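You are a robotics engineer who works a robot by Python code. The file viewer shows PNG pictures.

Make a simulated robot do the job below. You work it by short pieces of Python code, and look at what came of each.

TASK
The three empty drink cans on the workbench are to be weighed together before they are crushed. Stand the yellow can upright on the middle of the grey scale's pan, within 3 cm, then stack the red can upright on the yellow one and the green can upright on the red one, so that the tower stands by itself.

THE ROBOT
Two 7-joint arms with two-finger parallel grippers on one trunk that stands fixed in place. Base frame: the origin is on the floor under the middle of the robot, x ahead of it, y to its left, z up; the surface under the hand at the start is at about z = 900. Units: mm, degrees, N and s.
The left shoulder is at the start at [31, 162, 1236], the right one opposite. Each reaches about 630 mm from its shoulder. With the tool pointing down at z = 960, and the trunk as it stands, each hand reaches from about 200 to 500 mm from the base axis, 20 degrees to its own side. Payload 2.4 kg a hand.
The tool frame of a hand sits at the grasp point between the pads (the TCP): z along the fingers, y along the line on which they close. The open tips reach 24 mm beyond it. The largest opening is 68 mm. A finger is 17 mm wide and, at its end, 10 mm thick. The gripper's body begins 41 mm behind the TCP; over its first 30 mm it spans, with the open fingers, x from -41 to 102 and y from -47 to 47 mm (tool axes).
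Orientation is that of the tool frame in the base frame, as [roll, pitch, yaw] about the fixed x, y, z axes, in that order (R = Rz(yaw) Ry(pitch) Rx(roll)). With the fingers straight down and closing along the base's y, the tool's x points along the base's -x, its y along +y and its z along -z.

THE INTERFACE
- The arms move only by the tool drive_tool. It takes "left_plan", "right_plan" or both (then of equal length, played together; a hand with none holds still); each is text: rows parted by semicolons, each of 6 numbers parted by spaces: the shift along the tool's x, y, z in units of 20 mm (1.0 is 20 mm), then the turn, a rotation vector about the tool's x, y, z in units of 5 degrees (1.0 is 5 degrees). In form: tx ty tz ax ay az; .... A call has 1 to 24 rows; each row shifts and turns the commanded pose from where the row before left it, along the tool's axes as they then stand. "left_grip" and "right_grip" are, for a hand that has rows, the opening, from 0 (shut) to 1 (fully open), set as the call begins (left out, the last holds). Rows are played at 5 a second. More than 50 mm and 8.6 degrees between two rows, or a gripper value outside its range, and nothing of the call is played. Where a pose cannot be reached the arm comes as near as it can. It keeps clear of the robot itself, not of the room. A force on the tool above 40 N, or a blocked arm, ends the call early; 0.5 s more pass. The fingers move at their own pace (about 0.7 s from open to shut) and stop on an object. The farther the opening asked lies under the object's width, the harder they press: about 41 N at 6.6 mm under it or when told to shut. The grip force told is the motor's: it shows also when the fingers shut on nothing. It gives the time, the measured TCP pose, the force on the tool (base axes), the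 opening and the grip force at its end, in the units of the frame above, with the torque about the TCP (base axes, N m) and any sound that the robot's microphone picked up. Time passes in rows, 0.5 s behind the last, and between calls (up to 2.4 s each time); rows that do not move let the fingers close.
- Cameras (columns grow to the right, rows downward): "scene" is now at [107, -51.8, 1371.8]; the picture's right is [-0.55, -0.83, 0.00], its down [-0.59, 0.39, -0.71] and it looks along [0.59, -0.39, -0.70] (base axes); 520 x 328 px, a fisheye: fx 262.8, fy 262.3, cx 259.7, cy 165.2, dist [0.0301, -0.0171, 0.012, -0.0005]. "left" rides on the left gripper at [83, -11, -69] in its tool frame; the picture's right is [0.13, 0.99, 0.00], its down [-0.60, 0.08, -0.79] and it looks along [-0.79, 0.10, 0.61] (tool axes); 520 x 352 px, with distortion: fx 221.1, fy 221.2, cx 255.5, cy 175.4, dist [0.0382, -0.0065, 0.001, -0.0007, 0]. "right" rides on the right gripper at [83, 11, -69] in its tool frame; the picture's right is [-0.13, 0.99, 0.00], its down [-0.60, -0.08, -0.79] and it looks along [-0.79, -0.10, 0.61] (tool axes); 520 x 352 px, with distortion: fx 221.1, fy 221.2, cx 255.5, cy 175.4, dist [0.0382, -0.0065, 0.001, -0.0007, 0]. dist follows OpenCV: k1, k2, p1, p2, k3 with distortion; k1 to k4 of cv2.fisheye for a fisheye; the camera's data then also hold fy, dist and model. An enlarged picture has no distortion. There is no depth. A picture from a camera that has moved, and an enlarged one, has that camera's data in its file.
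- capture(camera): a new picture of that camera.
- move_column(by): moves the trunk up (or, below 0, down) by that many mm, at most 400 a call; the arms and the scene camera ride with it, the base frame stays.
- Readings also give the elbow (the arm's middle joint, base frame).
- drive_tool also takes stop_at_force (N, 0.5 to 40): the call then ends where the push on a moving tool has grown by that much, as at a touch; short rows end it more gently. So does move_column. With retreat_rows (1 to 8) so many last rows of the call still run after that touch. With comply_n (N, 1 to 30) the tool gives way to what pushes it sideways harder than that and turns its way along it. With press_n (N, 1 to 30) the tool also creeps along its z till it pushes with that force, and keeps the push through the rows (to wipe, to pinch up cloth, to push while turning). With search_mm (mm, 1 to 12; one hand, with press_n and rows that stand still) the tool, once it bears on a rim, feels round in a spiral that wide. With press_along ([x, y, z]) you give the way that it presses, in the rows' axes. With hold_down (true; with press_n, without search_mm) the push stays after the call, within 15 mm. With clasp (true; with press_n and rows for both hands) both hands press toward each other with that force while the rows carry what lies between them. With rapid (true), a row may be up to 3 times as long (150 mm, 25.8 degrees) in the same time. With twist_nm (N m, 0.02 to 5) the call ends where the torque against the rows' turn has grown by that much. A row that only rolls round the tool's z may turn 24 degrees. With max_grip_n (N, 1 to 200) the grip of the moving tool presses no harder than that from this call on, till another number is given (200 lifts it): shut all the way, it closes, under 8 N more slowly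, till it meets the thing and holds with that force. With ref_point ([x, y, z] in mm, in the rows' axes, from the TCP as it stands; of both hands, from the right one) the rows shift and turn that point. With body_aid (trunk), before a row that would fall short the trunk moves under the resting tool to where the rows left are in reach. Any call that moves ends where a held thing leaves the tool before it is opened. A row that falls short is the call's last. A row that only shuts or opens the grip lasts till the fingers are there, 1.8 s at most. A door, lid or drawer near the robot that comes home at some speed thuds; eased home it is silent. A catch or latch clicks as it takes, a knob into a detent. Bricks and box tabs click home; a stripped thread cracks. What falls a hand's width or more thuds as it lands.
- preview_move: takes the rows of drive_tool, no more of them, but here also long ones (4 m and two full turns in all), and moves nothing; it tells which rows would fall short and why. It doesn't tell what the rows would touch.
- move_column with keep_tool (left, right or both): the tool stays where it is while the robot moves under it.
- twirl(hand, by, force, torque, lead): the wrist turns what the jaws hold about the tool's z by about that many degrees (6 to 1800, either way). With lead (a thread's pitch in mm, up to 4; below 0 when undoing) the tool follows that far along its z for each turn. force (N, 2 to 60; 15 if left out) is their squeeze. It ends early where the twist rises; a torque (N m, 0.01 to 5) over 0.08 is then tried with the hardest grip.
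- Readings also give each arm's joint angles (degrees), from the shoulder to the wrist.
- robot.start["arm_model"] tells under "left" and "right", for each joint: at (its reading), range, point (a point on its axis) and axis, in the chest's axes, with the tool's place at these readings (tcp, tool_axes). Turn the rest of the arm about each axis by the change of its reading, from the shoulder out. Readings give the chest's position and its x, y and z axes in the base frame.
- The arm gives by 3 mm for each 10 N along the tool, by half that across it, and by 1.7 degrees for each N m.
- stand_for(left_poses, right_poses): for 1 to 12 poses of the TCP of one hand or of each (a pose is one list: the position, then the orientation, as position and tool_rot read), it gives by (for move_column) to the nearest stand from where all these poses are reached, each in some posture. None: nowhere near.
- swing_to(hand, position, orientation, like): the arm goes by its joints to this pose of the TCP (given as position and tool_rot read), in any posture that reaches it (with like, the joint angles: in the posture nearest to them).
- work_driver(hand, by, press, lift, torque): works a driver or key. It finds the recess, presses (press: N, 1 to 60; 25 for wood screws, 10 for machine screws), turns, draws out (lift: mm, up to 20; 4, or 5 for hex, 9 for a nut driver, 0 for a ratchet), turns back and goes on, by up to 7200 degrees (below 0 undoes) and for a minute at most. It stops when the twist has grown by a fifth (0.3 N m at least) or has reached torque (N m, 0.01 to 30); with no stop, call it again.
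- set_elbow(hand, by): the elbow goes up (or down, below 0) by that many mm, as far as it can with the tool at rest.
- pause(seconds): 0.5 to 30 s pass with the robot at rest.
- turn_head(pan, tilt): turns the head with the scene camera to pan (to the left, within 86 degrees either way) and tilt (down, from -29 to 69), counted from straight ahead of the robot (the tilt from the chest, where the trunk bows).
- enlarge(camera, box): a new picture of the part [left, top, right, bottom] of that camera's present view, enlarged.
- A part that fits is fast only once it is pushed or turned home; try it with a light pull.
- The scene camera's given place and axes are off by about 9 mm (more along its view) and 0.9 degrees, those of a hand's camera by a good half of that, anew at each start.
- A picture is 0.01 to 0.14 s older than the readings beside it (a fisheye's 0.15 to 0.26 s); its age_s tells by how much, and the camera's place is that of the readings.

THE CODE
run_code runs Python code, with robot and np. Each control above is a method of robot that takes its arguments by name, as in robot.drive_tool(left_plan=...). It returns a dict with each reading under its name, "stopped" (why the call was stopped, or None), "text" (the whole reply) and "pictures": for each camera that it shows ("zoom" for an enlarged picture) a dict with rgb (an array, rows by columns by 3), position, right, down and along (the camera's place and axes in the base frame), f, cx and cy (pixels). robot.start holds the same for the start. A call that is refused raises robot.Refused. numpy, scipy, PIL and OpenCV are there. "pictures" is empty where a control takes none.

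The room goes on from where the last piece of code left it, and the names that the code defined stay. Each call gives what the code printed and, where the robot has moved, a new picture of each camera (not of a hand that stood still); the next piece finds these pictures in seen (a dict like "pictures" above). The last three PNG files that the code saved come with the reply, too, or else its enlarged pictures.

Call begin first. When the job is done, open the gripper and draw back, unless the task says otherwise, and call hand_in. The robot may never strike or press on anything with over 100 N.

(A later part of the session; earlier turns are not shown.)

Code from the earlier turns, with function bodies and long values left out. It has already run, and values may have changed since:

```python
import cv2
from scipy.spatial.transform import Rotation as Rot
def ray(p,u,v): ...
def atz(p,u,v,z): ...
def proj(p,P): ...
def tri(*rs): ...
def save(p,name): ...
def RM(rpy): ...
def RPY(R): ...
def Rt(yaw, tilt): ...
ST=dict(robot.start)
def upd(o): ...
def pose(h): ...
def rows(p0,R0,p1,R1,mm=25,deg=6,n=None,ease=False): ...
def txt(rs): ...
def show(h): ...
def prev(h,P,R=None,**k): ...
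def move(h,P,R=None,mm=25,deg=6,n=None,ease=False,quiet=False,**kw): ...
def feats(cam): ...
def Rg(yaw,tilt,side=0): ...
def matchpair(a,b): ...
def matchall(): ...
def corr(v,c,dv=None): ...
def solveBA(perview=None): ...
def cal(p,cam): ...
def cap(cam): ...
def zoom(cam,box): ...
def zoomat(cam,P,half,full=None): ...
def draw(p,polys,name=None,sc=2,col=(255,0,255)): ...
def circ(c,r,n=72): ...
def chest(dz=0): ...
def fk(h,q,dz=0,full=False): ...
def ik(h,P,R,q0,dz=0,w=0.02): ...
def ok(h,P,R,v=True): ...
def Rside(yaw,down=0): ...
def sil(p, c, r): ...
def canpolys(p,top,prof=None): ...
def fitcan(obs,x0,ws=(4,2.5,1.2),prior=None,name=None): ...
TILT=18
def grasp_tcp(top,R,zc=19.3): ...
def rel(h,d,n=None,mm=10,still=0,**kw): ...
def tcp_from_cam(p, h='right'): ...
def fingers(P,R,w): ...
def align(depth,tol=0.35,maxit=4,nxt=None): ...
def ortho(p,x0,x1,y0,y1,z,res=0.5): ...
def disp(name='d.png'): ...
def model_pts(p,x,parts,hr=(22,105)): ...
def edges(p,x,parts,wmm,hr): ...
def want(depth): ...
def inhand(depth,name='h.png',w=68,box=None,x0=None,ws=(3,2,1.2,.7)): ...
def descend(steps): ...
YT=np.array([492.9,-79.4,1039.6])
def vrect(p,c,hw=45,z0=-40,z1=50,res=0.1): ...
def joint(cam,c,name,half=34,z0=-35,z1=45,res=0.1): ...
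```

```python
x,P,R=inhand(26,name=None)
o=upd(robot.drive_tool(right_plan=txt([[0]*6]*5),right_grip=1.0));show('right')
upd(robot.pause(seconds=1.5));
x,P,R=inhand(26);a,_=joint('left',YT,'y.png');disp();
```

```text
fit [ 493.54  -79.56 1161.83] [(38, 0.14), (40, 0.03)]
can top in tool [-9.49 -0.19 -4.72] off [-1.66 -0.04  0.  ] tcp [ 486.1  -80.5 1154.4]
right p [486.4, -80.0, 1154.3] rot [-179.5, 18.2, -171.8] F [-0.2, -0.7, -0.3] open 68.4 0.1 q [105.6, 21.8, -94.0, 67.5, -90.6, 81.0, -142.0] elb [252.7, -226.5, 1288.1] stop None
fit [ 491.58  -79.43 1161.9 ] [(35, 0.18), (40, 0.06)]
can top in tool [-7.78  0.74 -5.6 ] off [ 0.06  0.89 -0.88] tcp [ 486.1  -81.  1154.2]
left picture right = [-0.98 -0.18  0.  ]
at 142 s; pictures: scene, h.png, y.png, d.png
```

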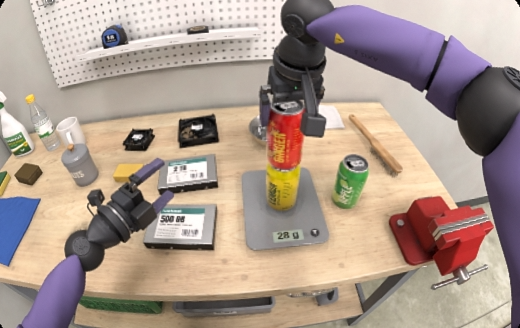

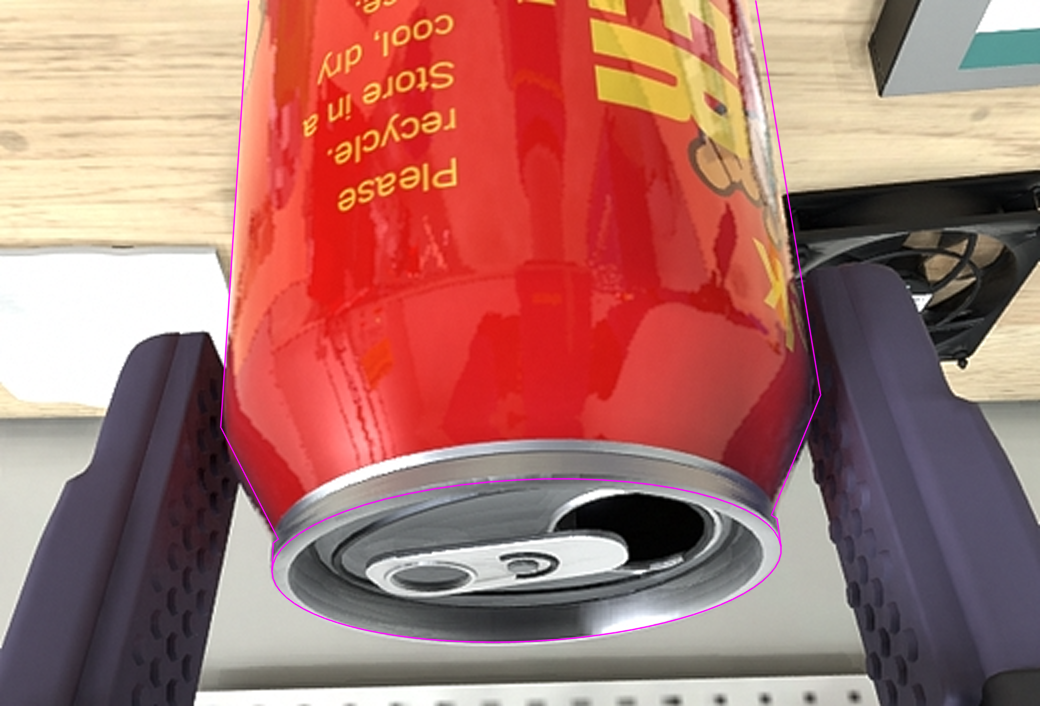

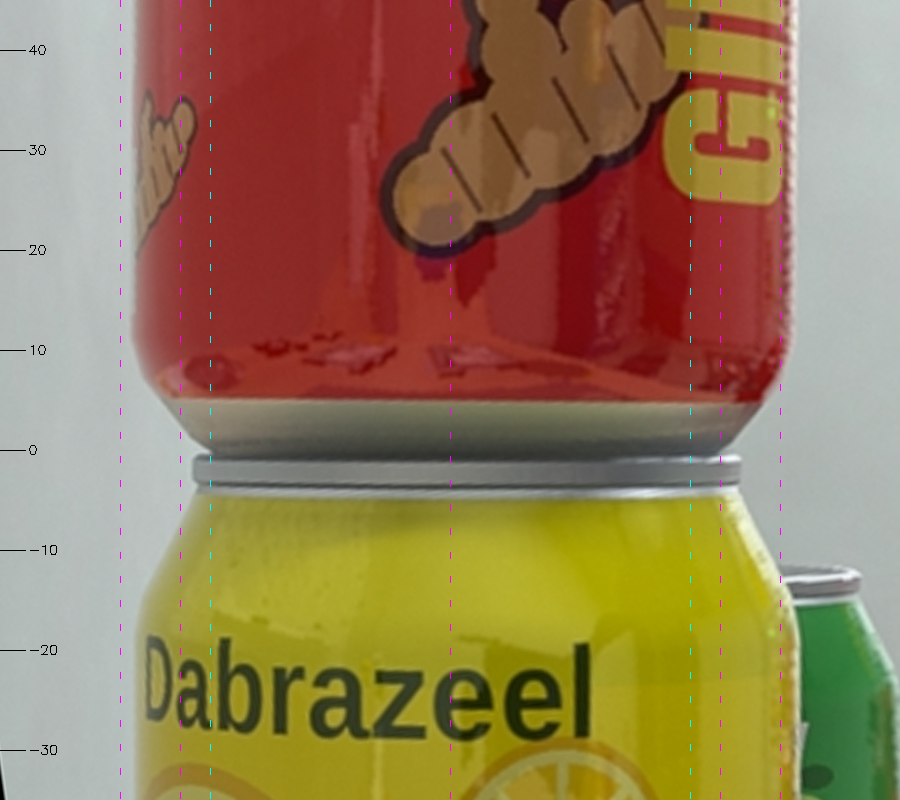

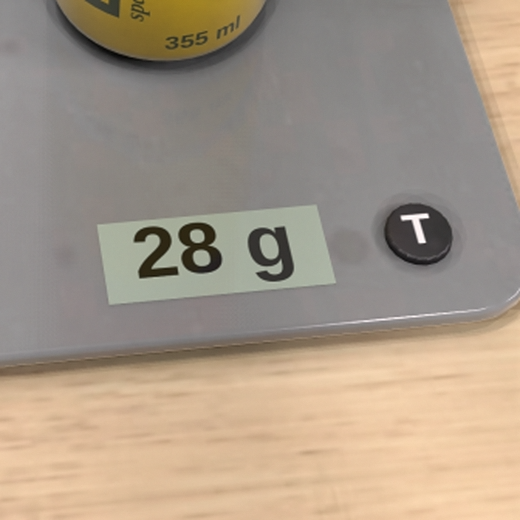

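```python
rel('right',R[:,1]*0.7+[0,0,1.5],mm=0.6,still=2)
x,P,R=inhand(25,name=None)
e=R.T@(x[:3]-P)-want(25)
if abs(e[1])<0.95:
    rel('right',np.array([0,0,13.])+R[:,1]*e[1]*0.7,mm=1.2,still=1)
    x,P,R=inhand(12,name=None)
    rel('right',[0,0,28],mm=4,still=1)
    x,P,R=inhand(-16);RT=x.copy()
    rel('right',[0,0,25],mm=8,still=1)
```

```text
right p [485.9, -78.5, 1156.1] rot [-179.5, 18.2, -171.8] F [-0.2, 0.5, 0.5] open 68.4 0.1 q [105.8, 21.4, -93.9, 67.1, -90.5, 81.3, -142.1] elb [256.7, -226.8, 1288.9] stop None
fit [ 491.15  -79.62 1161.72] [(36, 0.17), (40, 0.05)]
can top in tool [-6.96 -0.69 -3.75] off [ 0.57 -0.54  0.02] tcp [ 485.7  -79.7 1156. ]
right p [486.6, -80.4, 1169.2] rot [-179.5, 18.1, -171.8] F [0.6, 0.2, -0.7] open 68.4 0.0 q [107.2, 21.0, -93.2, 65.7, -89.6, 82.9, -143.1] elb [254.4, -224.1, 1298.4] stop None
fit [ 492.67  -79.38 1160.92] [(37, 0.22), (40, 0.04)]
can top in tool [-3.28  0.18  9.08] off [0.23 0.33 0.49] tcp [ 486.8  -80.4 1168.5]
right p [486.1, -78.3, 1196.2] rot [-179.5, 18.2, -171.8] F [0.5, 0.7, -0.1] open 68.4 0.1 q [110.2, 19.4, -91.9, 62.1, -87.9, 86.4, -145.2] elb [254.4, -216.0, 1308.3] stop None
fit [ 492.56  -80.64 1161.26] [(34, 0.21), (40, 0.07)]
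can top in tool [ 4.59 -0.56 36.2 ] off [-0.55 -0.41  0.98] tcp [ 485.6  -80.8 1197.1]
right p [486.1, -79.8, 1221.9] rot [-179.5, 18.2, -171.7] F [0.0, -0.2, -0.1] open 68.4 0.1 q [112.9, 17.3, -90.7, 57.2, -86.6, 89.5, -147.9] elb [251.8, -208.4, 1317.9] stop None
at 148 s; pictures: scene, right, h.png
```

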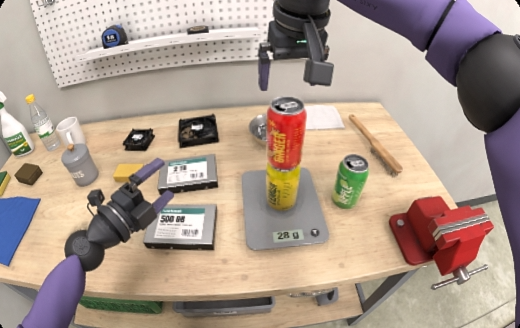

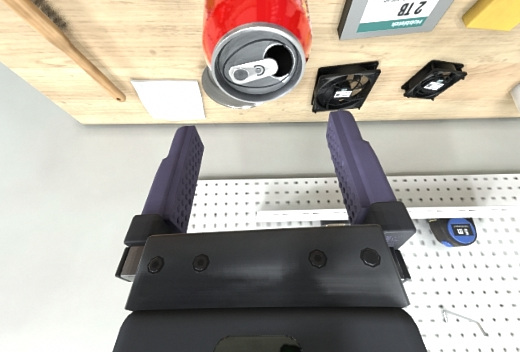

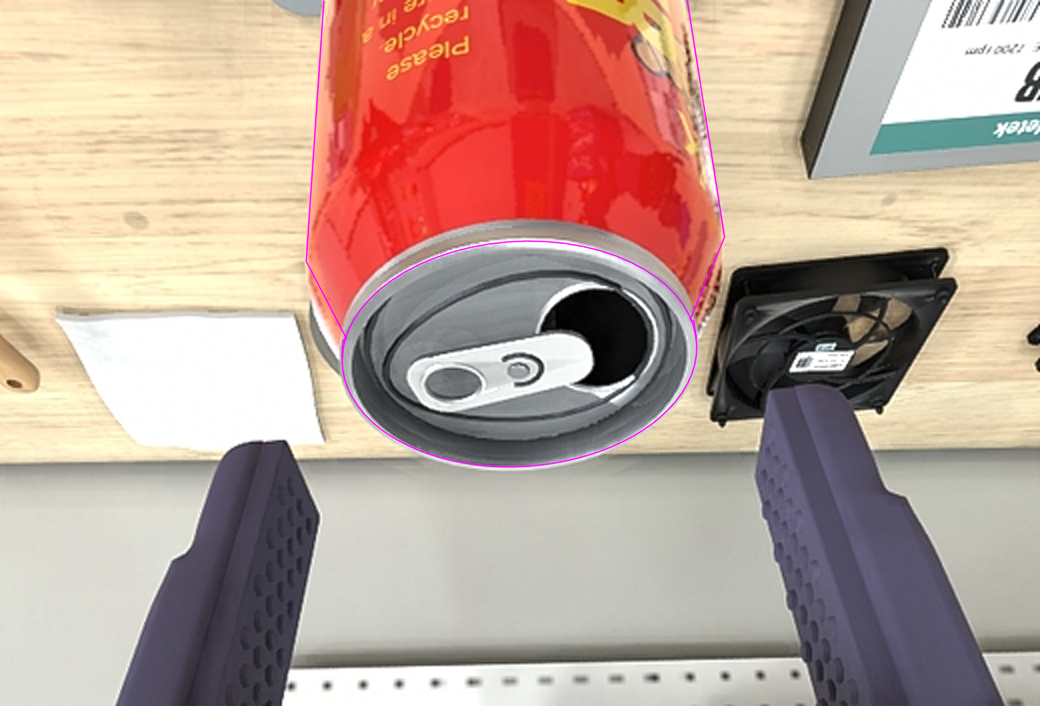

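```python
Rgn=Rt(-5,TILT);Gtop=np.array([490.0,-230.5,1022]);Pg=Gtop-Rgn@want(0)
if ok('right',[Pg[0],Pg[1],1222],Rgn) and ok('right',Pg+[0,0,-26],Rgn):
    move('right',[Pg[0],Pg[1],1222],Rgn,mm=12,ease=True)
    move('right',Pg+[0,0,60],Rgn,mm=12,ease=True)
    upd(robot.pause(seconds=1))
```

```text
right p [485.3, -229.2, 1220.7] rot [179.4, 18.0, 174.6] F [-0.2, 0.0, -1.6] open 68.4 0.0 q [113.3, 37.1, -91.7, 59.4, -89.2, 91.2, -152.8] elb [221.4, -285.4, 1309.7] stop None
  err [ 1.3  0.6 -1.3] [ 0.57 -0.05 -0.21]
right p [481.9, -229.0, 1100.2] rot [180.0, 18.2, 175.0] F [-0.2, -0.2, -0.4] open 68.4 0.2 q [98.9, 44.2, -95.1, 73.7, -95.9, 75.6, -144.3] elb [220.8, -309.7, 1255.9] stop None
  err [-2.1  0.8 -0.9] [-0.02 -0.2   0.  ]
at 155 s; pictures: scene, right
```

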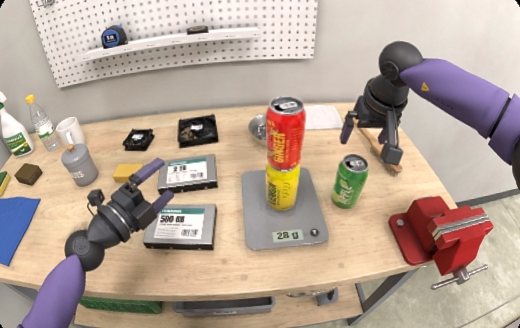

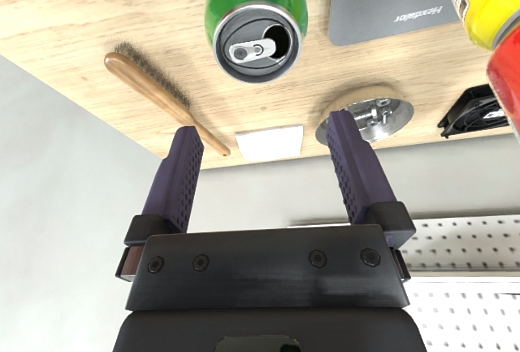

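```python
rel('right',[1.5,-0.5,-38],mm=6,still=2)
x,P,R=inhand(-21)
```

```text
right p [484.5, -230.9, 1062.8] rot [180.0, 17.9, 174.9] F [-0.1, -0.1, 0.6] open 68.4 0.0 q [94.1, 44.1, -96.2, 73.0, -98.1, 70.4, -143.9] elb [223.4, -313.1, 1240.1] stop None
fit [ 491.12 -231.93 1021.41] [(32, 0.21), (40, 0.12)]
can top in tool [ 5.38  1.37 42.65] off [-1.31  1.52  2.68] tcp [ 482.9 -232.6 1063.6]
at 157 s; pictures: scene, right, h.png
```

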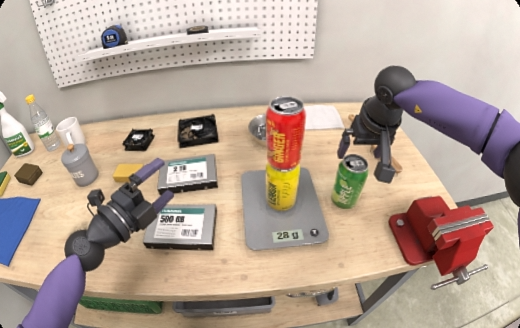

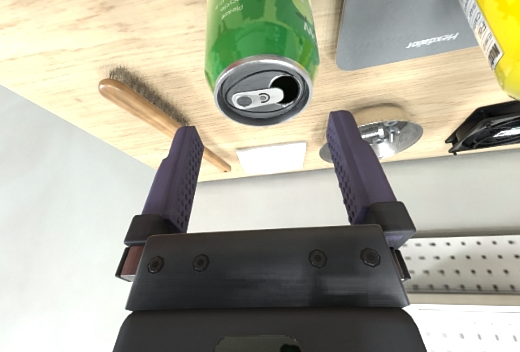

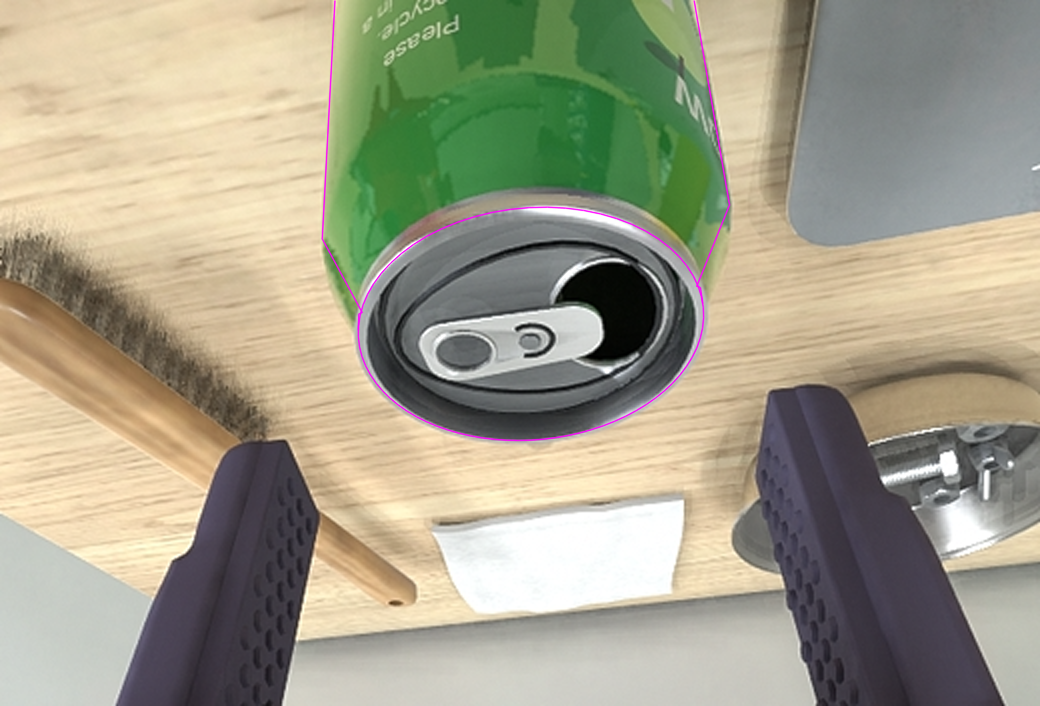

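```python
d=R@(R.T@(x[:3]-P)-want(0))
rel('right',d,mm=4,still=2,stop_at_force=4)
x,P,R=align(0,tol=0.5)
rel('right',[0,0,-7],mm=1.5,still=2,stop_at_force=3)
x,P,R=align(7,tol=0.3)
x,P,R=inhand(7)
```

```text
right p [486.3, -230.0, 1040.2] rot [180.0, 17.9, 174.9] F [0.0, 0.1, 0.0] open 68.4 0.0 q [91.0, 42.8, -96.8, 71.2, -99.3, 67.1, -143.7] elb [224.8, -306.6, 1230.4] stop None
fit [ 490.73 -232.36 1021.63] [(34, 0.23), (40, 0.11)]
can top in tool [ 0.3  -0.91 18.97] off [ 0.1  -0.76 -1.03] tcp [ 485.2 -230.9 1039.8]
right p [484.5, -230.5, 1040.6] rot [180.0, 17.9, 174.9] F [0.5, -0.2, 0.0] open 68.4 0.1 q [91.2, 43.3, -96.8, 71.7, -99.3, 67.3, -143.6] elb [221.8, -309.0, 1229.2] stop None
fit [ 490.79 -232.03 1021.73] [(35, 0.2), (40, 0.13)]
can top in tool [-0.58  0.25 20.83] off [-0.78  0.4   0.83] tcp [ 483.8 -231.7 1041.4]
right p [485.4, -230.0, 1034.2] rot [180.0, 17.9, 174.9] F [-0.1, -0.1, 0.7] open 68.4 0.0 q [90.2, 42.7, -96.9, 70.8, -99.6, 66.2, -143.8] elb [224.4, -304.4, 1225.2] stop None
fit [ 488.92 -231.13 1023.59] [(36, 0.19), (40, 0.02)]
can top in tool [-0.74 -0.07 11.65] off [ 1.22  0.08 -1.69] tcp [ 484.6 -230.7 1034.4]
right p [485.0, -231.3, 1034.3] rot [180.0, 17.9, 174.9] F [-0.3, -0.3, -0.1] open 68.4 0.0 q [90.3, 43.1, -96.9, 71.3, -99.6, 66.4, -143.7] elb [221.3, -308.2, 1230.4] stop None
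fit [ 490.27 -230.4  1022.54] [(36, 0.24), (40, 0.03)]
can top in tool [-1.52  1.05 13.29] off [ 0.44  1.2  -0.05] tcp [ 484.6 -231.  1034.7]
right p [484.9, -228.9, 1034.7] rot [180.0, 17.9, 174.9] F [-0.5, 0.9, 0.1] open 68.4 0.0 q [90.4, 43.3, -97.0, 71.9, -99.8, 66.5, -143.2] elb [221.3, -308.2, 1230.4] stop None
fit [ 488.67 -231.14 1022.22] [(36, 0.11), (40, 0.02)]
can top in tool [-2.33  0.13 13.45] off [-0.37  0.28  0.11] tcp [ 482.3 -230.7 1034.3]
fit [ 488.77 -231.13 1022.14] [(37, 0.18), (40, 0.02)]
can top in tool [-2.4   0.14 13.55] off [-0.44  0.29  0.21] tcp [ 482.3 -230.7 1034.3]
at 163 s; pictures: scene, right, h.png
```

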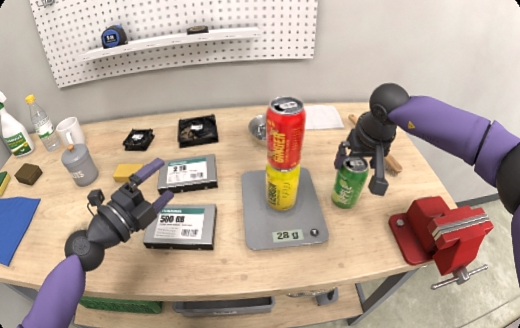

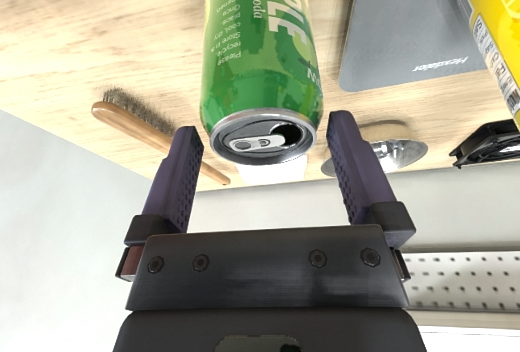

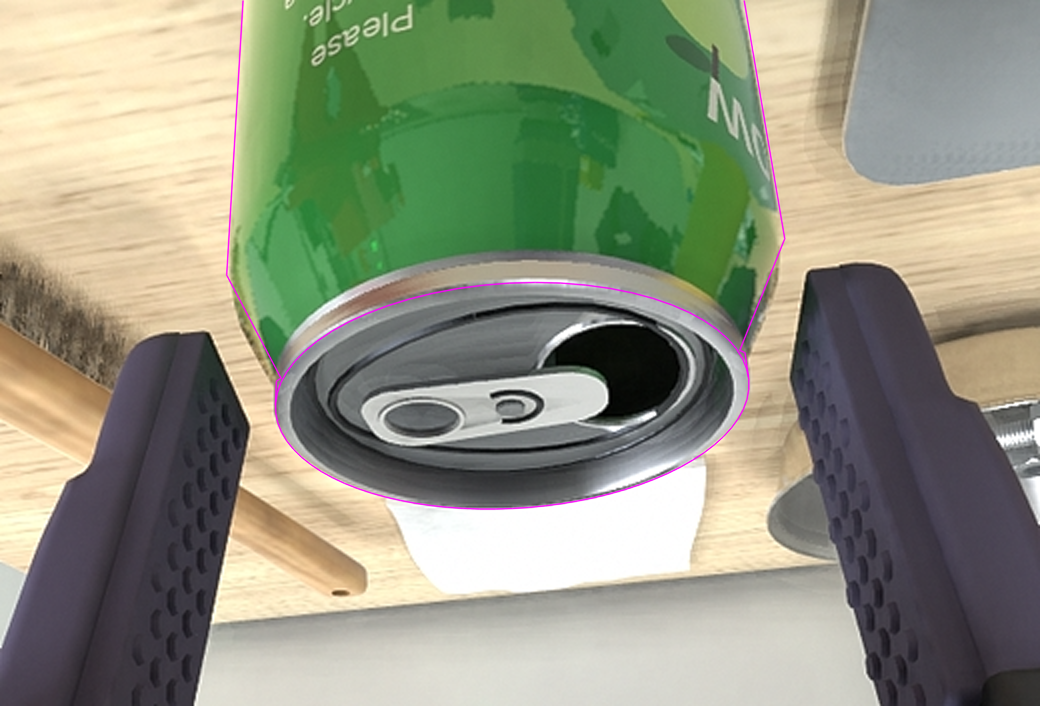

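```python
good=descend([6,6,7])
if good:
    x,P,R=inhand(26,name=None)
    o=upd(robot.drive_tool(right_plan=txt([[0]*6]*8),right_grip=0.0,max_grip_n=4));show('right')
    x,P,R=inhand(26,name=None);tg=R.T@(x[:3]-P);Rg0=R.copy()
    rel('right',[0,0,10],mm=2,still=2)
x,P,R=inhand(26)
```

```text
right p [484.2, -229.8, 1029.1] rot [180.0, 17.9, 174.9] F [-0.9, 0.4, -0.4] open 68.4 0.1 q [89.7, 43.1, -97.1, 71.6, -100.0, 65.7, -143.2] elb [219.3, -305.6, 1223.5] stop None
fit [ 489.32 -231.17 1022.55] [(37, 0.15), (40, 0.03)]
can top in tool [-4.07  0.19  8.36] off [-0.26  0.34  0.73] tcp [ 482.9 -230.8 1029.2]
right p [483.6, -230.2, 1021.4] rot [180.0, 17.9, 174.9] F [-0.1, 1.2, -0.2] open 68.4 0.0 q [88.7, 42.7, -97.3, 70.9, -100.4, 64.7, -143.3] elb [224.2, -304.1, 1222.1] stop None
fit [ 489.2  -231.13 1022.92] [(36, 0.06), (40, 0.05)]
can top in tool [-5.7   0.15  1.1 ] off [-0.03  0.3  -0.83] tcp [ 483.4 -230.8 1022.2]
right p [484.7, -230.2, 1015.3] rot [180.0, 17.9, 174.9] F [0.8, -0.3, -0.3] open 68.4 0.0 q [87.9, 42.4, -97.4, 70.4, -100.7, 63.8, -143.2] elb [224.0, -306.6, 1215.7] stop None
fit [ 490.19 -231.45 1022.22] [(38, 0.08), (39, 0.03)]
can top in tool [-8.08 -0.44 -4.46] off [-0.24 -0.29  0.26] tcp [ 483.9 -230.5 1015.5]
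fit [ 490.28 -231.49 1022.17] [(38, 0.07), (39, 0.03)]
can top in tool [-8.14 -0.47 -4.39] off [-0.31 -0.32  0.34] tcp [ 483.9 -230.5 1015.5]
right p [484.5, -230.0, 1015.5] rot [-179.5, 17.8, 175.1] F [0.7, -0.6, 0.0] open 65.4 5.8 q [88.0, 42.1, -97.6, 70.3, -100.9, 64.3, -143.0] elb [224.9, -303.0, 1217.9] stop None
fit [ 490.15 -230.52 1023.14] [(38, 0.07), (40, 0.03)]
can top in tool [-8.26 -0.11 -4.25] off [-0.42  0.04  0.48] tcp [ 483.6 -229.9 1016.6]
right p [483.4, -229.0, 1027.4] rot [-179.5, 17.8, 175.1] F [0.1, -0.4, -0.5] open 65.4 5.2 q [91.1, 42.4, -100.0, 71.2, -98.8, 64.7, -142.8] elb [226.0, -304.6, 1226.4] stop None
fit [ 489.9  -231.16 1032.08] [(38, 0.08), (40, 0.05)]
can top in tool [-8.31 -0.17 -4.22] off [-0.47 -0.02  0.51] tcp [ 483.3 -230.5 1025.5]
at 172 s; pictures: scene, right, h.png
```

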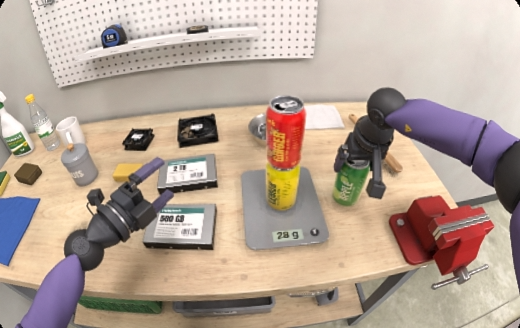

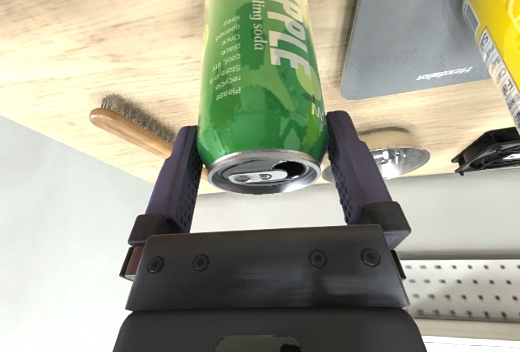

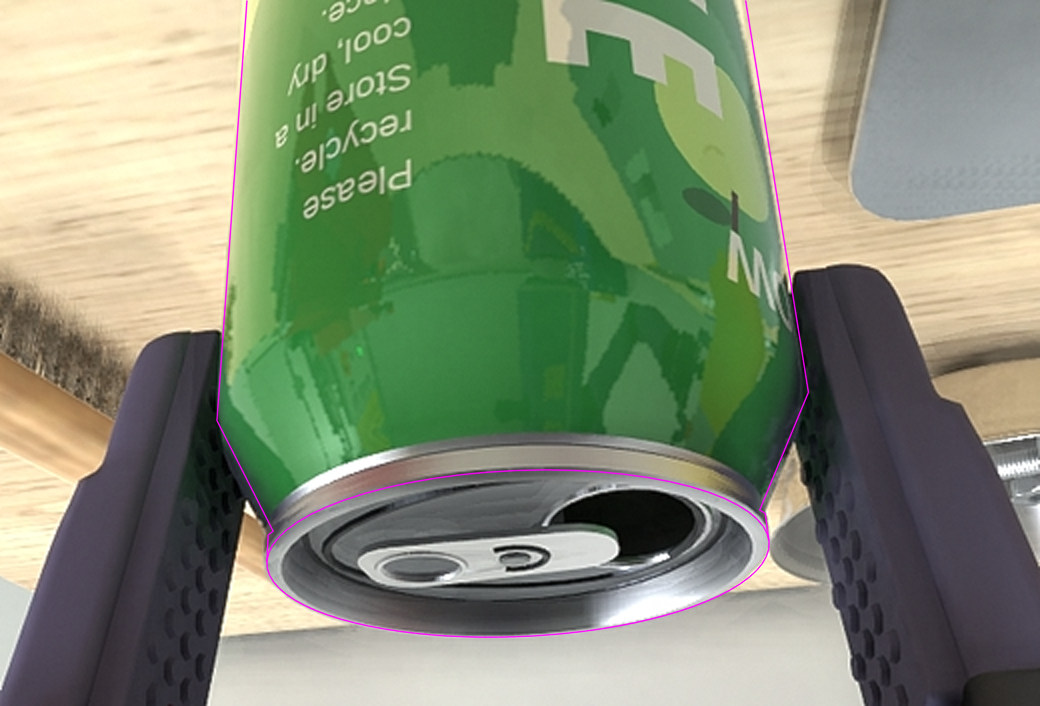

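```python
rel('right',[-10,-5,80],mm=8,still=1)
o=upd(robot.move_column(by=120));show('right');show('left');print(ST['chest position'],ST['chest axes'],ST['head pan, tilt'])
x,P,R=inhand(26,name=None)
RT=np.array([492.4,-79.9,1161.0])
Rp=Rot.from_euler('z',13,degrees=True).as_matrix()@Rg0
Pt=RT+[0,0,122]-Rp@tg;print(Pt)
print(ok('right',[P[0],P[1],Pt[2]+35],R),ok('right',Pt+[0,0,35],Rp),ok('right',Pt+[0,0,70],Rp),ok('right',Pt-[0,0,5],Rp))
```

```text
right p [473.6, -234.9, 1105.1] rot [-179.5, 17.8, 175.1] F [0.5, 0.8, -0.6] open 65.4 6.1 q [101.0, 46.5, -96.7, 77.2, -95.3, 76.4, -143.3] elb [215.3, -316.8, 1262.3] stop None
right p [473.3, -234.3, 1224.1] rot [-179.6, 18.3, 175.1] F [0.8, -0.4, 0.6] open 65.4 5.6 q [90.5, 45.0, -82.8, 74.1, -102.9, 81.4, -145.8] elb [212.9, -313.4, 1360.5] stop None
left p [440.7, 148.6, 1168.6] rot [93.0, 0.3, 54.3] F [0.4, 0.2, -0.6] open 68.0 0.1 q [9.7, 28.2, -6.6, 98.4, 89.9, -30.0, -147.8] elb [81.7, 276.0, 1152.1] stop None
[9.9, -0.1, 1357.8] [[0.9998, 0.0, -0.0197], [0.0, 1.0, 0.0003], [0.0197, -0.0003, 0.9998]] [-4.9, 42.1]
fit [ 478.8  -236.74 1230.91] [(35, 0.15), (40, 0.05)]
can top in tool [-7.79 -0.15 -4.59] off [0.05 0.   0.13] tcp [ 472.9 -236.1 1224.1]
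[ 485.89235374  -80.74549104 1276.42560785]
True True True True
at 177 s; pictures: scene, right, left, 494_zoom.png
```

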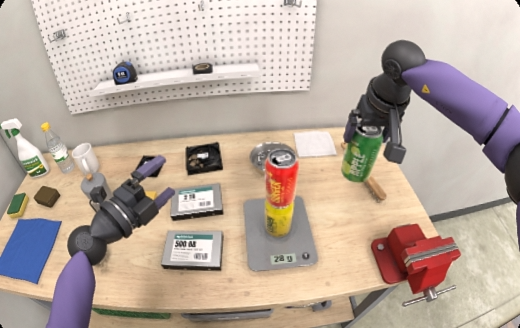

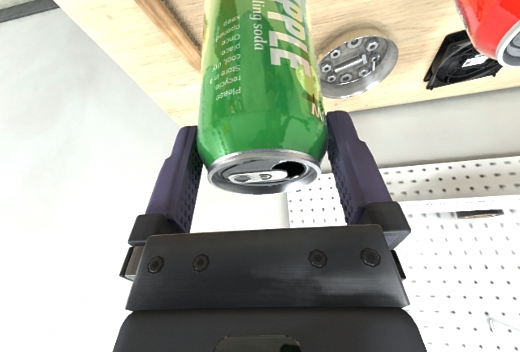

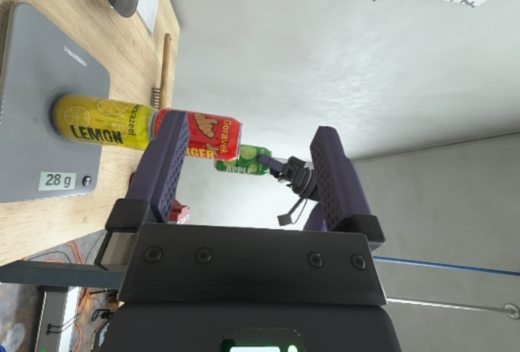

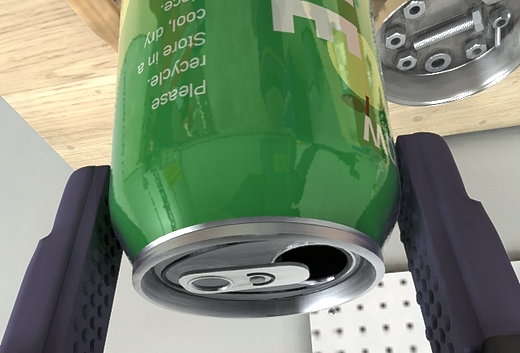

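```python
p,Q=pose('right')
move('right',[p[0],p[1],Pt[2]+35],Q,mm=10,ease=True)
if ST['right_position'][2]>Pt[2]+30 and ST['right_opening']>62:
    move('right',Pt+[0,0,35],Rp,mm=9,ease=True)
    move('right',Pt+[0,0,10],Rp,mm=4)
upd(robot.pause(seconds=1))
a,_=joint('left',RT,'y.png',half=44,z0=-45,z1=65);b,_=joint('scene',RT,'s.png',half=34,z0=-55,z1=55)
```

```text
right p [474.1, -235.7, 1311.8] rot [-179.7, 18.2, 175.1] F [0.5, 0.1, -0.4] open 65.4 5.5 q [101.7, 40.7, -79.8, 66.0, -99.1, 93.2, -150.8] elb [214.9, -297.3, 1399.2] stop None
  err [ 0.8 -1.4  0.4] [0.1  0.09 0.03]
right p [486.9, -78.2, 1311.6] rot [-179.6, 17.4, -172.0] F [-0.5, 0.0, -0.3] open 65.4 5.6 q [101.9, 16.8, -80.0, 57.6, -98.1, 92.2, -147.6] elb [252.3, -206.6, 1406.1] stop None
  err [1.  2.5 0.2] [ 0.02  0.41 -0.04]
right p [485.4, -81.4, 1287.6] rot [-179.5, 17.9, -172.0] F [0.6, 0.9, 0.3] open 65.4 5.1 q [98.7, 19.7, -81.0, 62.9, -99.6, 89.2, -145.3] elb [254.4, -220.3, 1393.5] stop None
  err [-0.5 -0.7  1.2] [ 0.   -0.09 -0.07]
left picture right = [-0.98 -0.18  0.  ]
scene picture right = [-0.2  -0.98  0.  ]
at 186 s; pictures: scene, right, y.png, s.png
```

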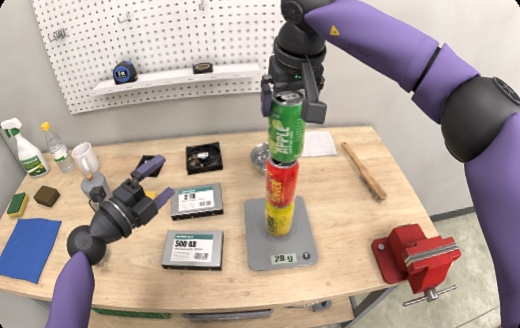

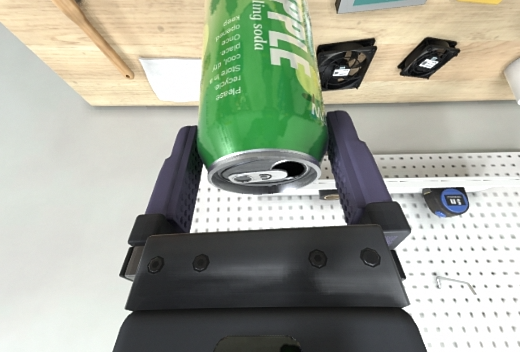

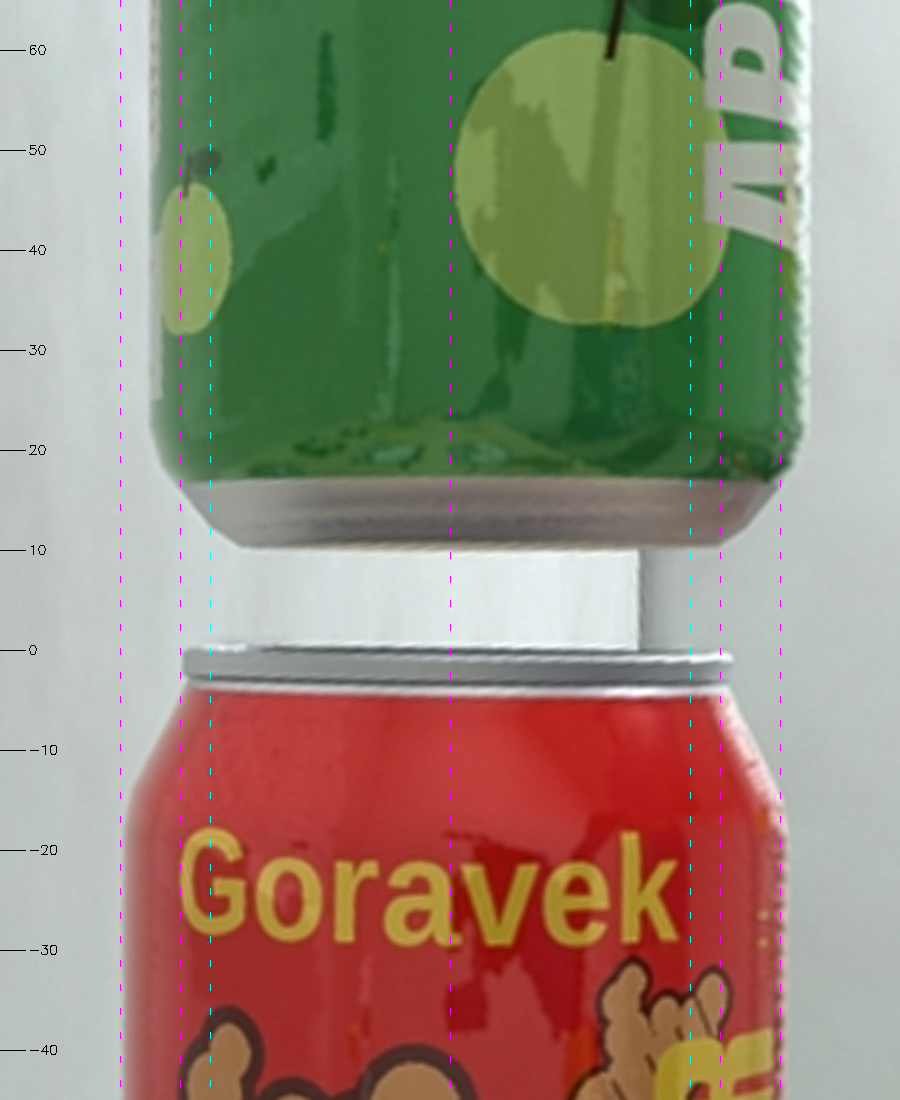

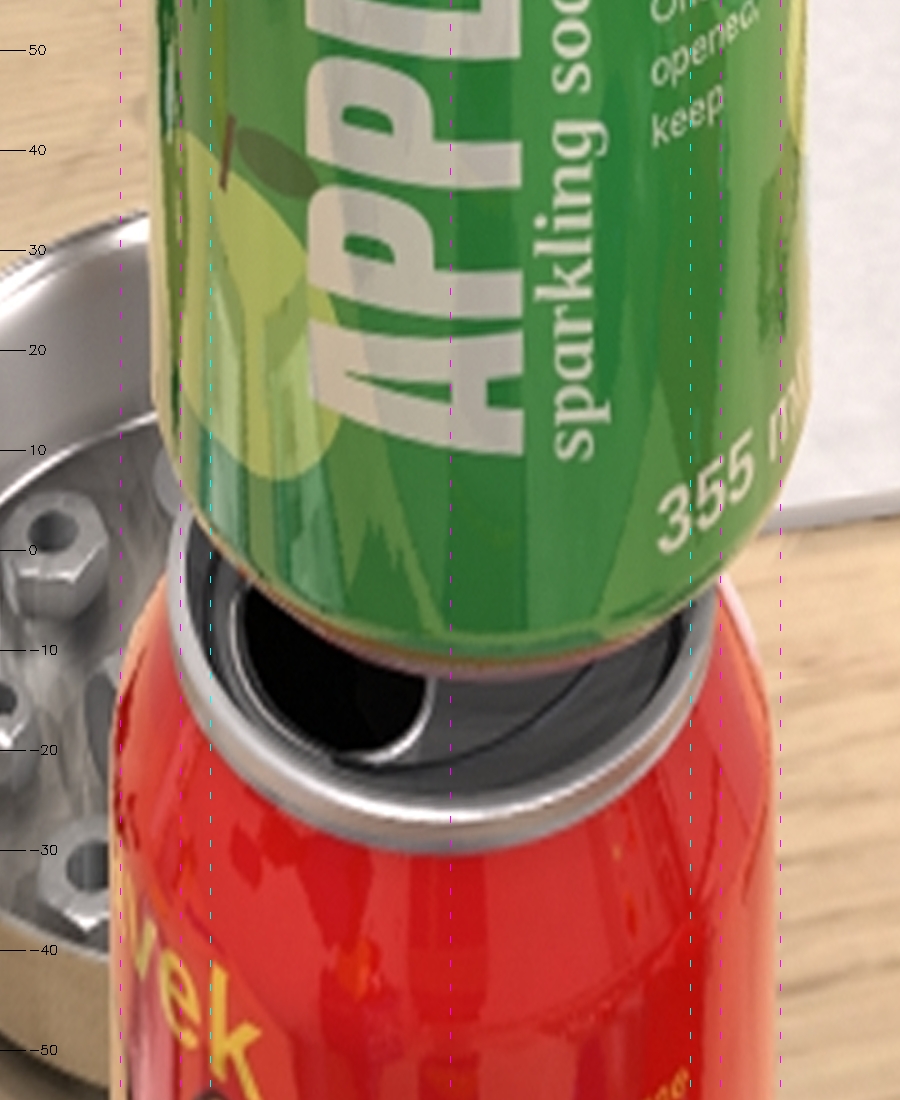

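```python
x,P,R=inhand(26,name=None)
a,_=joint('scene',RT,'s.png',half=55,z0=-125,z1=135,res=0.2)
print(np.degrees(Rot.from_matrix(R@Rp.T).as_rotvec()),R[:,1])
hz=zoom('right',[175,0,355,210]);xx=fitcan([(hz,'t'),(hz,'n'),(hz,'b',(20,95))],np.r_[x,0,0],ws=(1.5,1,.7),prior=[5,5,5,3,5],name=None)
draw(hz,canpolys(hz,x),'h.png');
```

```text
fit [ 490.1   -82.01 1295.35] [(39, 0.13), (40, 0.04)]
can top in tool [-8.34 -0.19 -4.14] off [-0.5  -0.04  0.58] tcp [ 483.5  -82.8 1288.8]
scene picture right = [-0.2  -0.98  0.  ]
[-0.09659725 -0.10333337 -0.13162442] [-0.13538402  0.99074278 -0.00999517]
fit [ 4.90630e+02 -8.20800e+01  1.29508e+03  5.00000e-01 -7.30000e-01] [(34, 0.11), (40, 0.05), (56, 0.13)]
at 186 s; pictures: s.png, h.png
```

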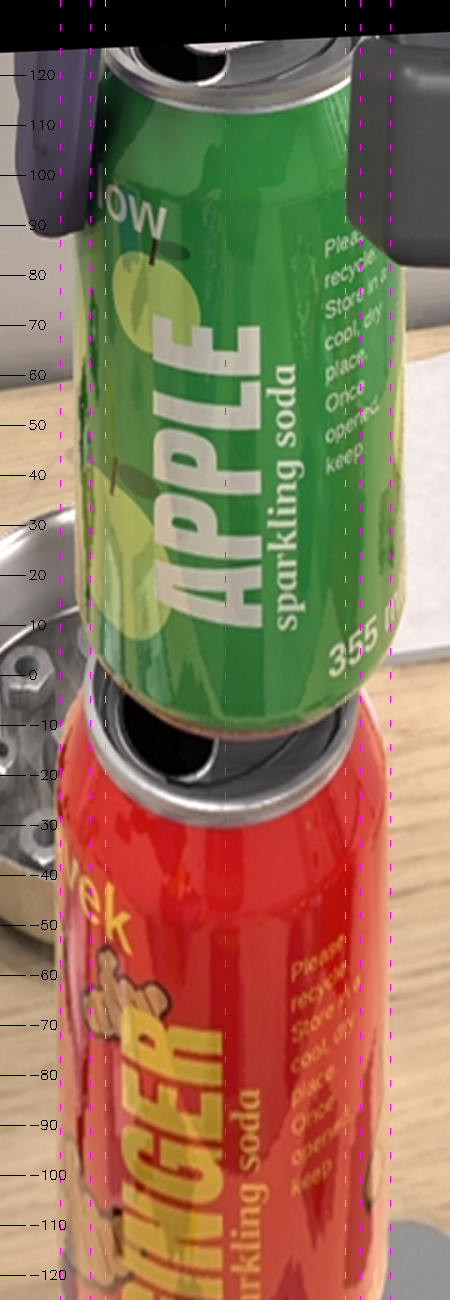

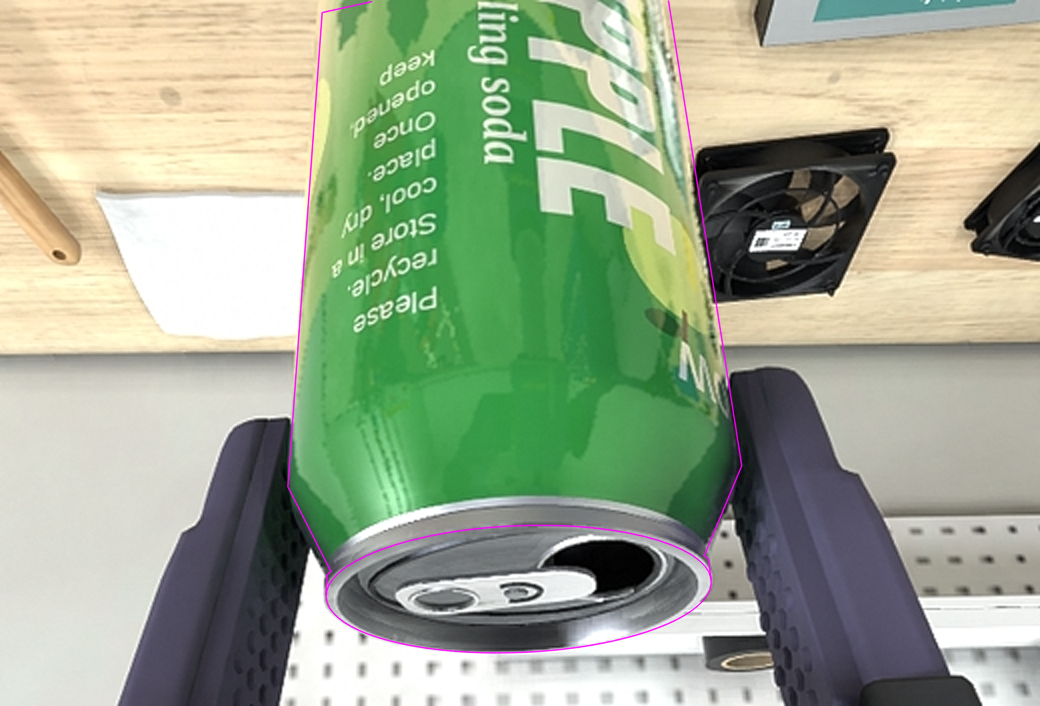

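```python
p0,R0=pose('right')
rs=rows(p0,R0,p0+[1.7,3.0,-6.5],Rot.from_euler('x',0.3,degrees=True).as_matrix()@R0,n=6)+[[0]*6]*3
upd(robot.drive_tool(right_plan=txt(rs)));show('right')
a,_=joint('left',RT,'y.png');b,_=joint('scene',RT,'s.png',half=34,z0=-55,z1=45)
```

```text
right p [486.7, -79.8, 1280.6] rot [-179.8, 17.9, -172.1] F [-1.2, -0.1, 0.0] open 65.4 5.8 q [98.0, 19.3, -81.1, 62.6, -99.8, 88.2, -145.1] elb [256.5, -218.4, 1391.3] stop None
left picture right = [-0.98 -0.18  0.  ]
scene picture right = [-0.2  -0.98  0.  ]
at 188 s; pictures: scene, right, y.png, s.png
```

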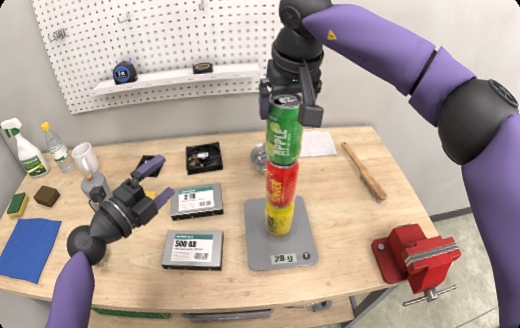

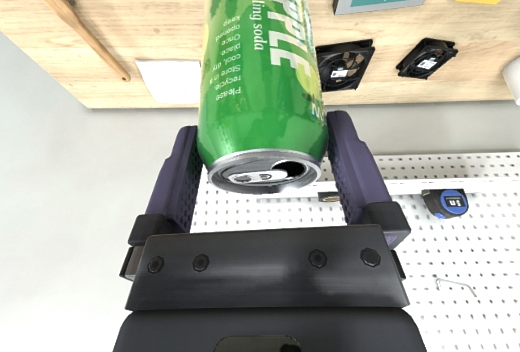

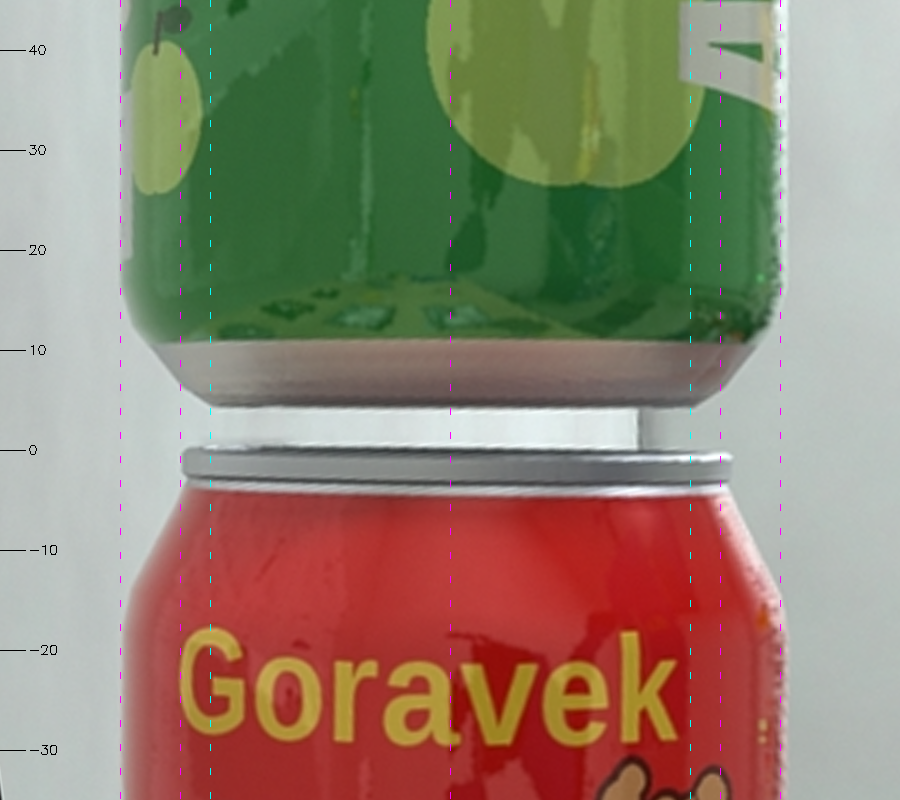

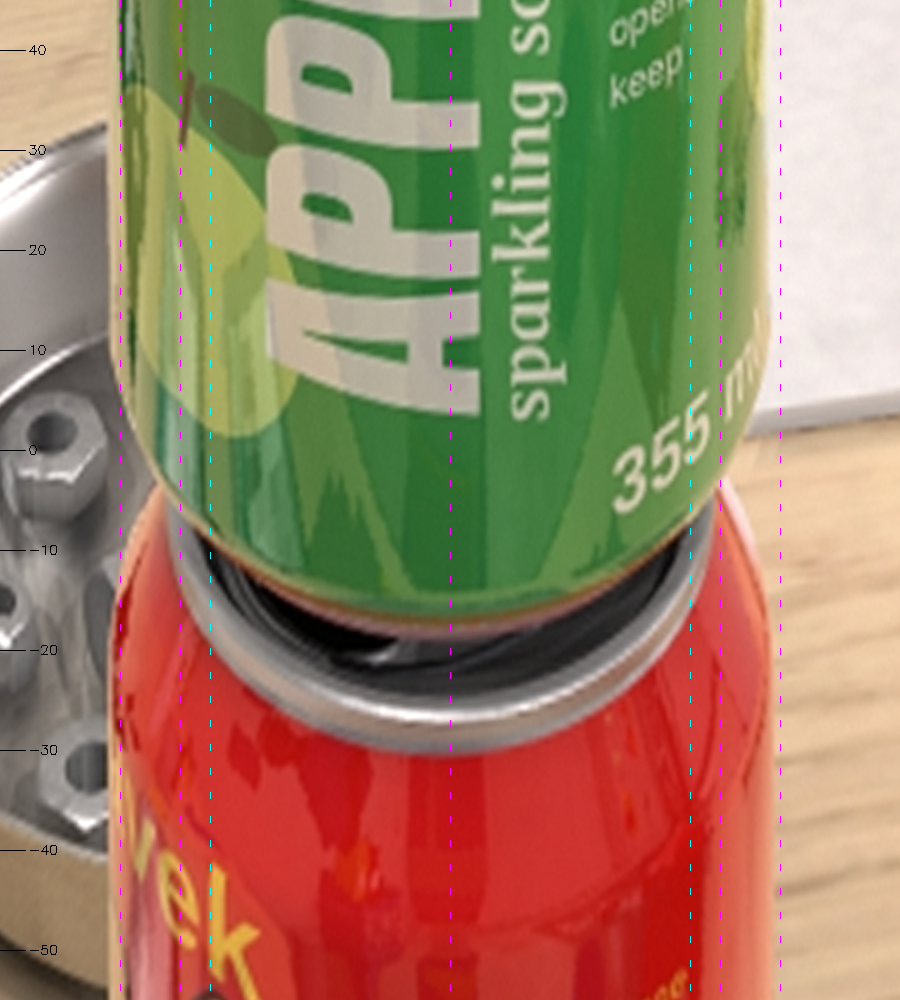

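```python
rel('right',[-0.45,-0.15,-3.6],mm=0.6,still=3)
a,_=joint('left',RT,'y.png');b,_=joint('scene',RT,'s.png',half=34,z0=-55,z1=45)
```

```text
right p [487.2, -80.0, 1277.1] rot [-179.8, 17.9, -172.1] F [-0.5, 0.4, -1.0] open 65.4 5.6 q [97.5, 19.5, -81.3, 63.0, -100.0, 87.8, -144.8] elb [256.8, -218.6, 1391.3] stop None
left picture right = [-0.98 -0.18  0.  ]
scene picture right = [-0.2  -0.98  0.  ]
at 190 s; pictures: scene, right, y.png, s.png
```

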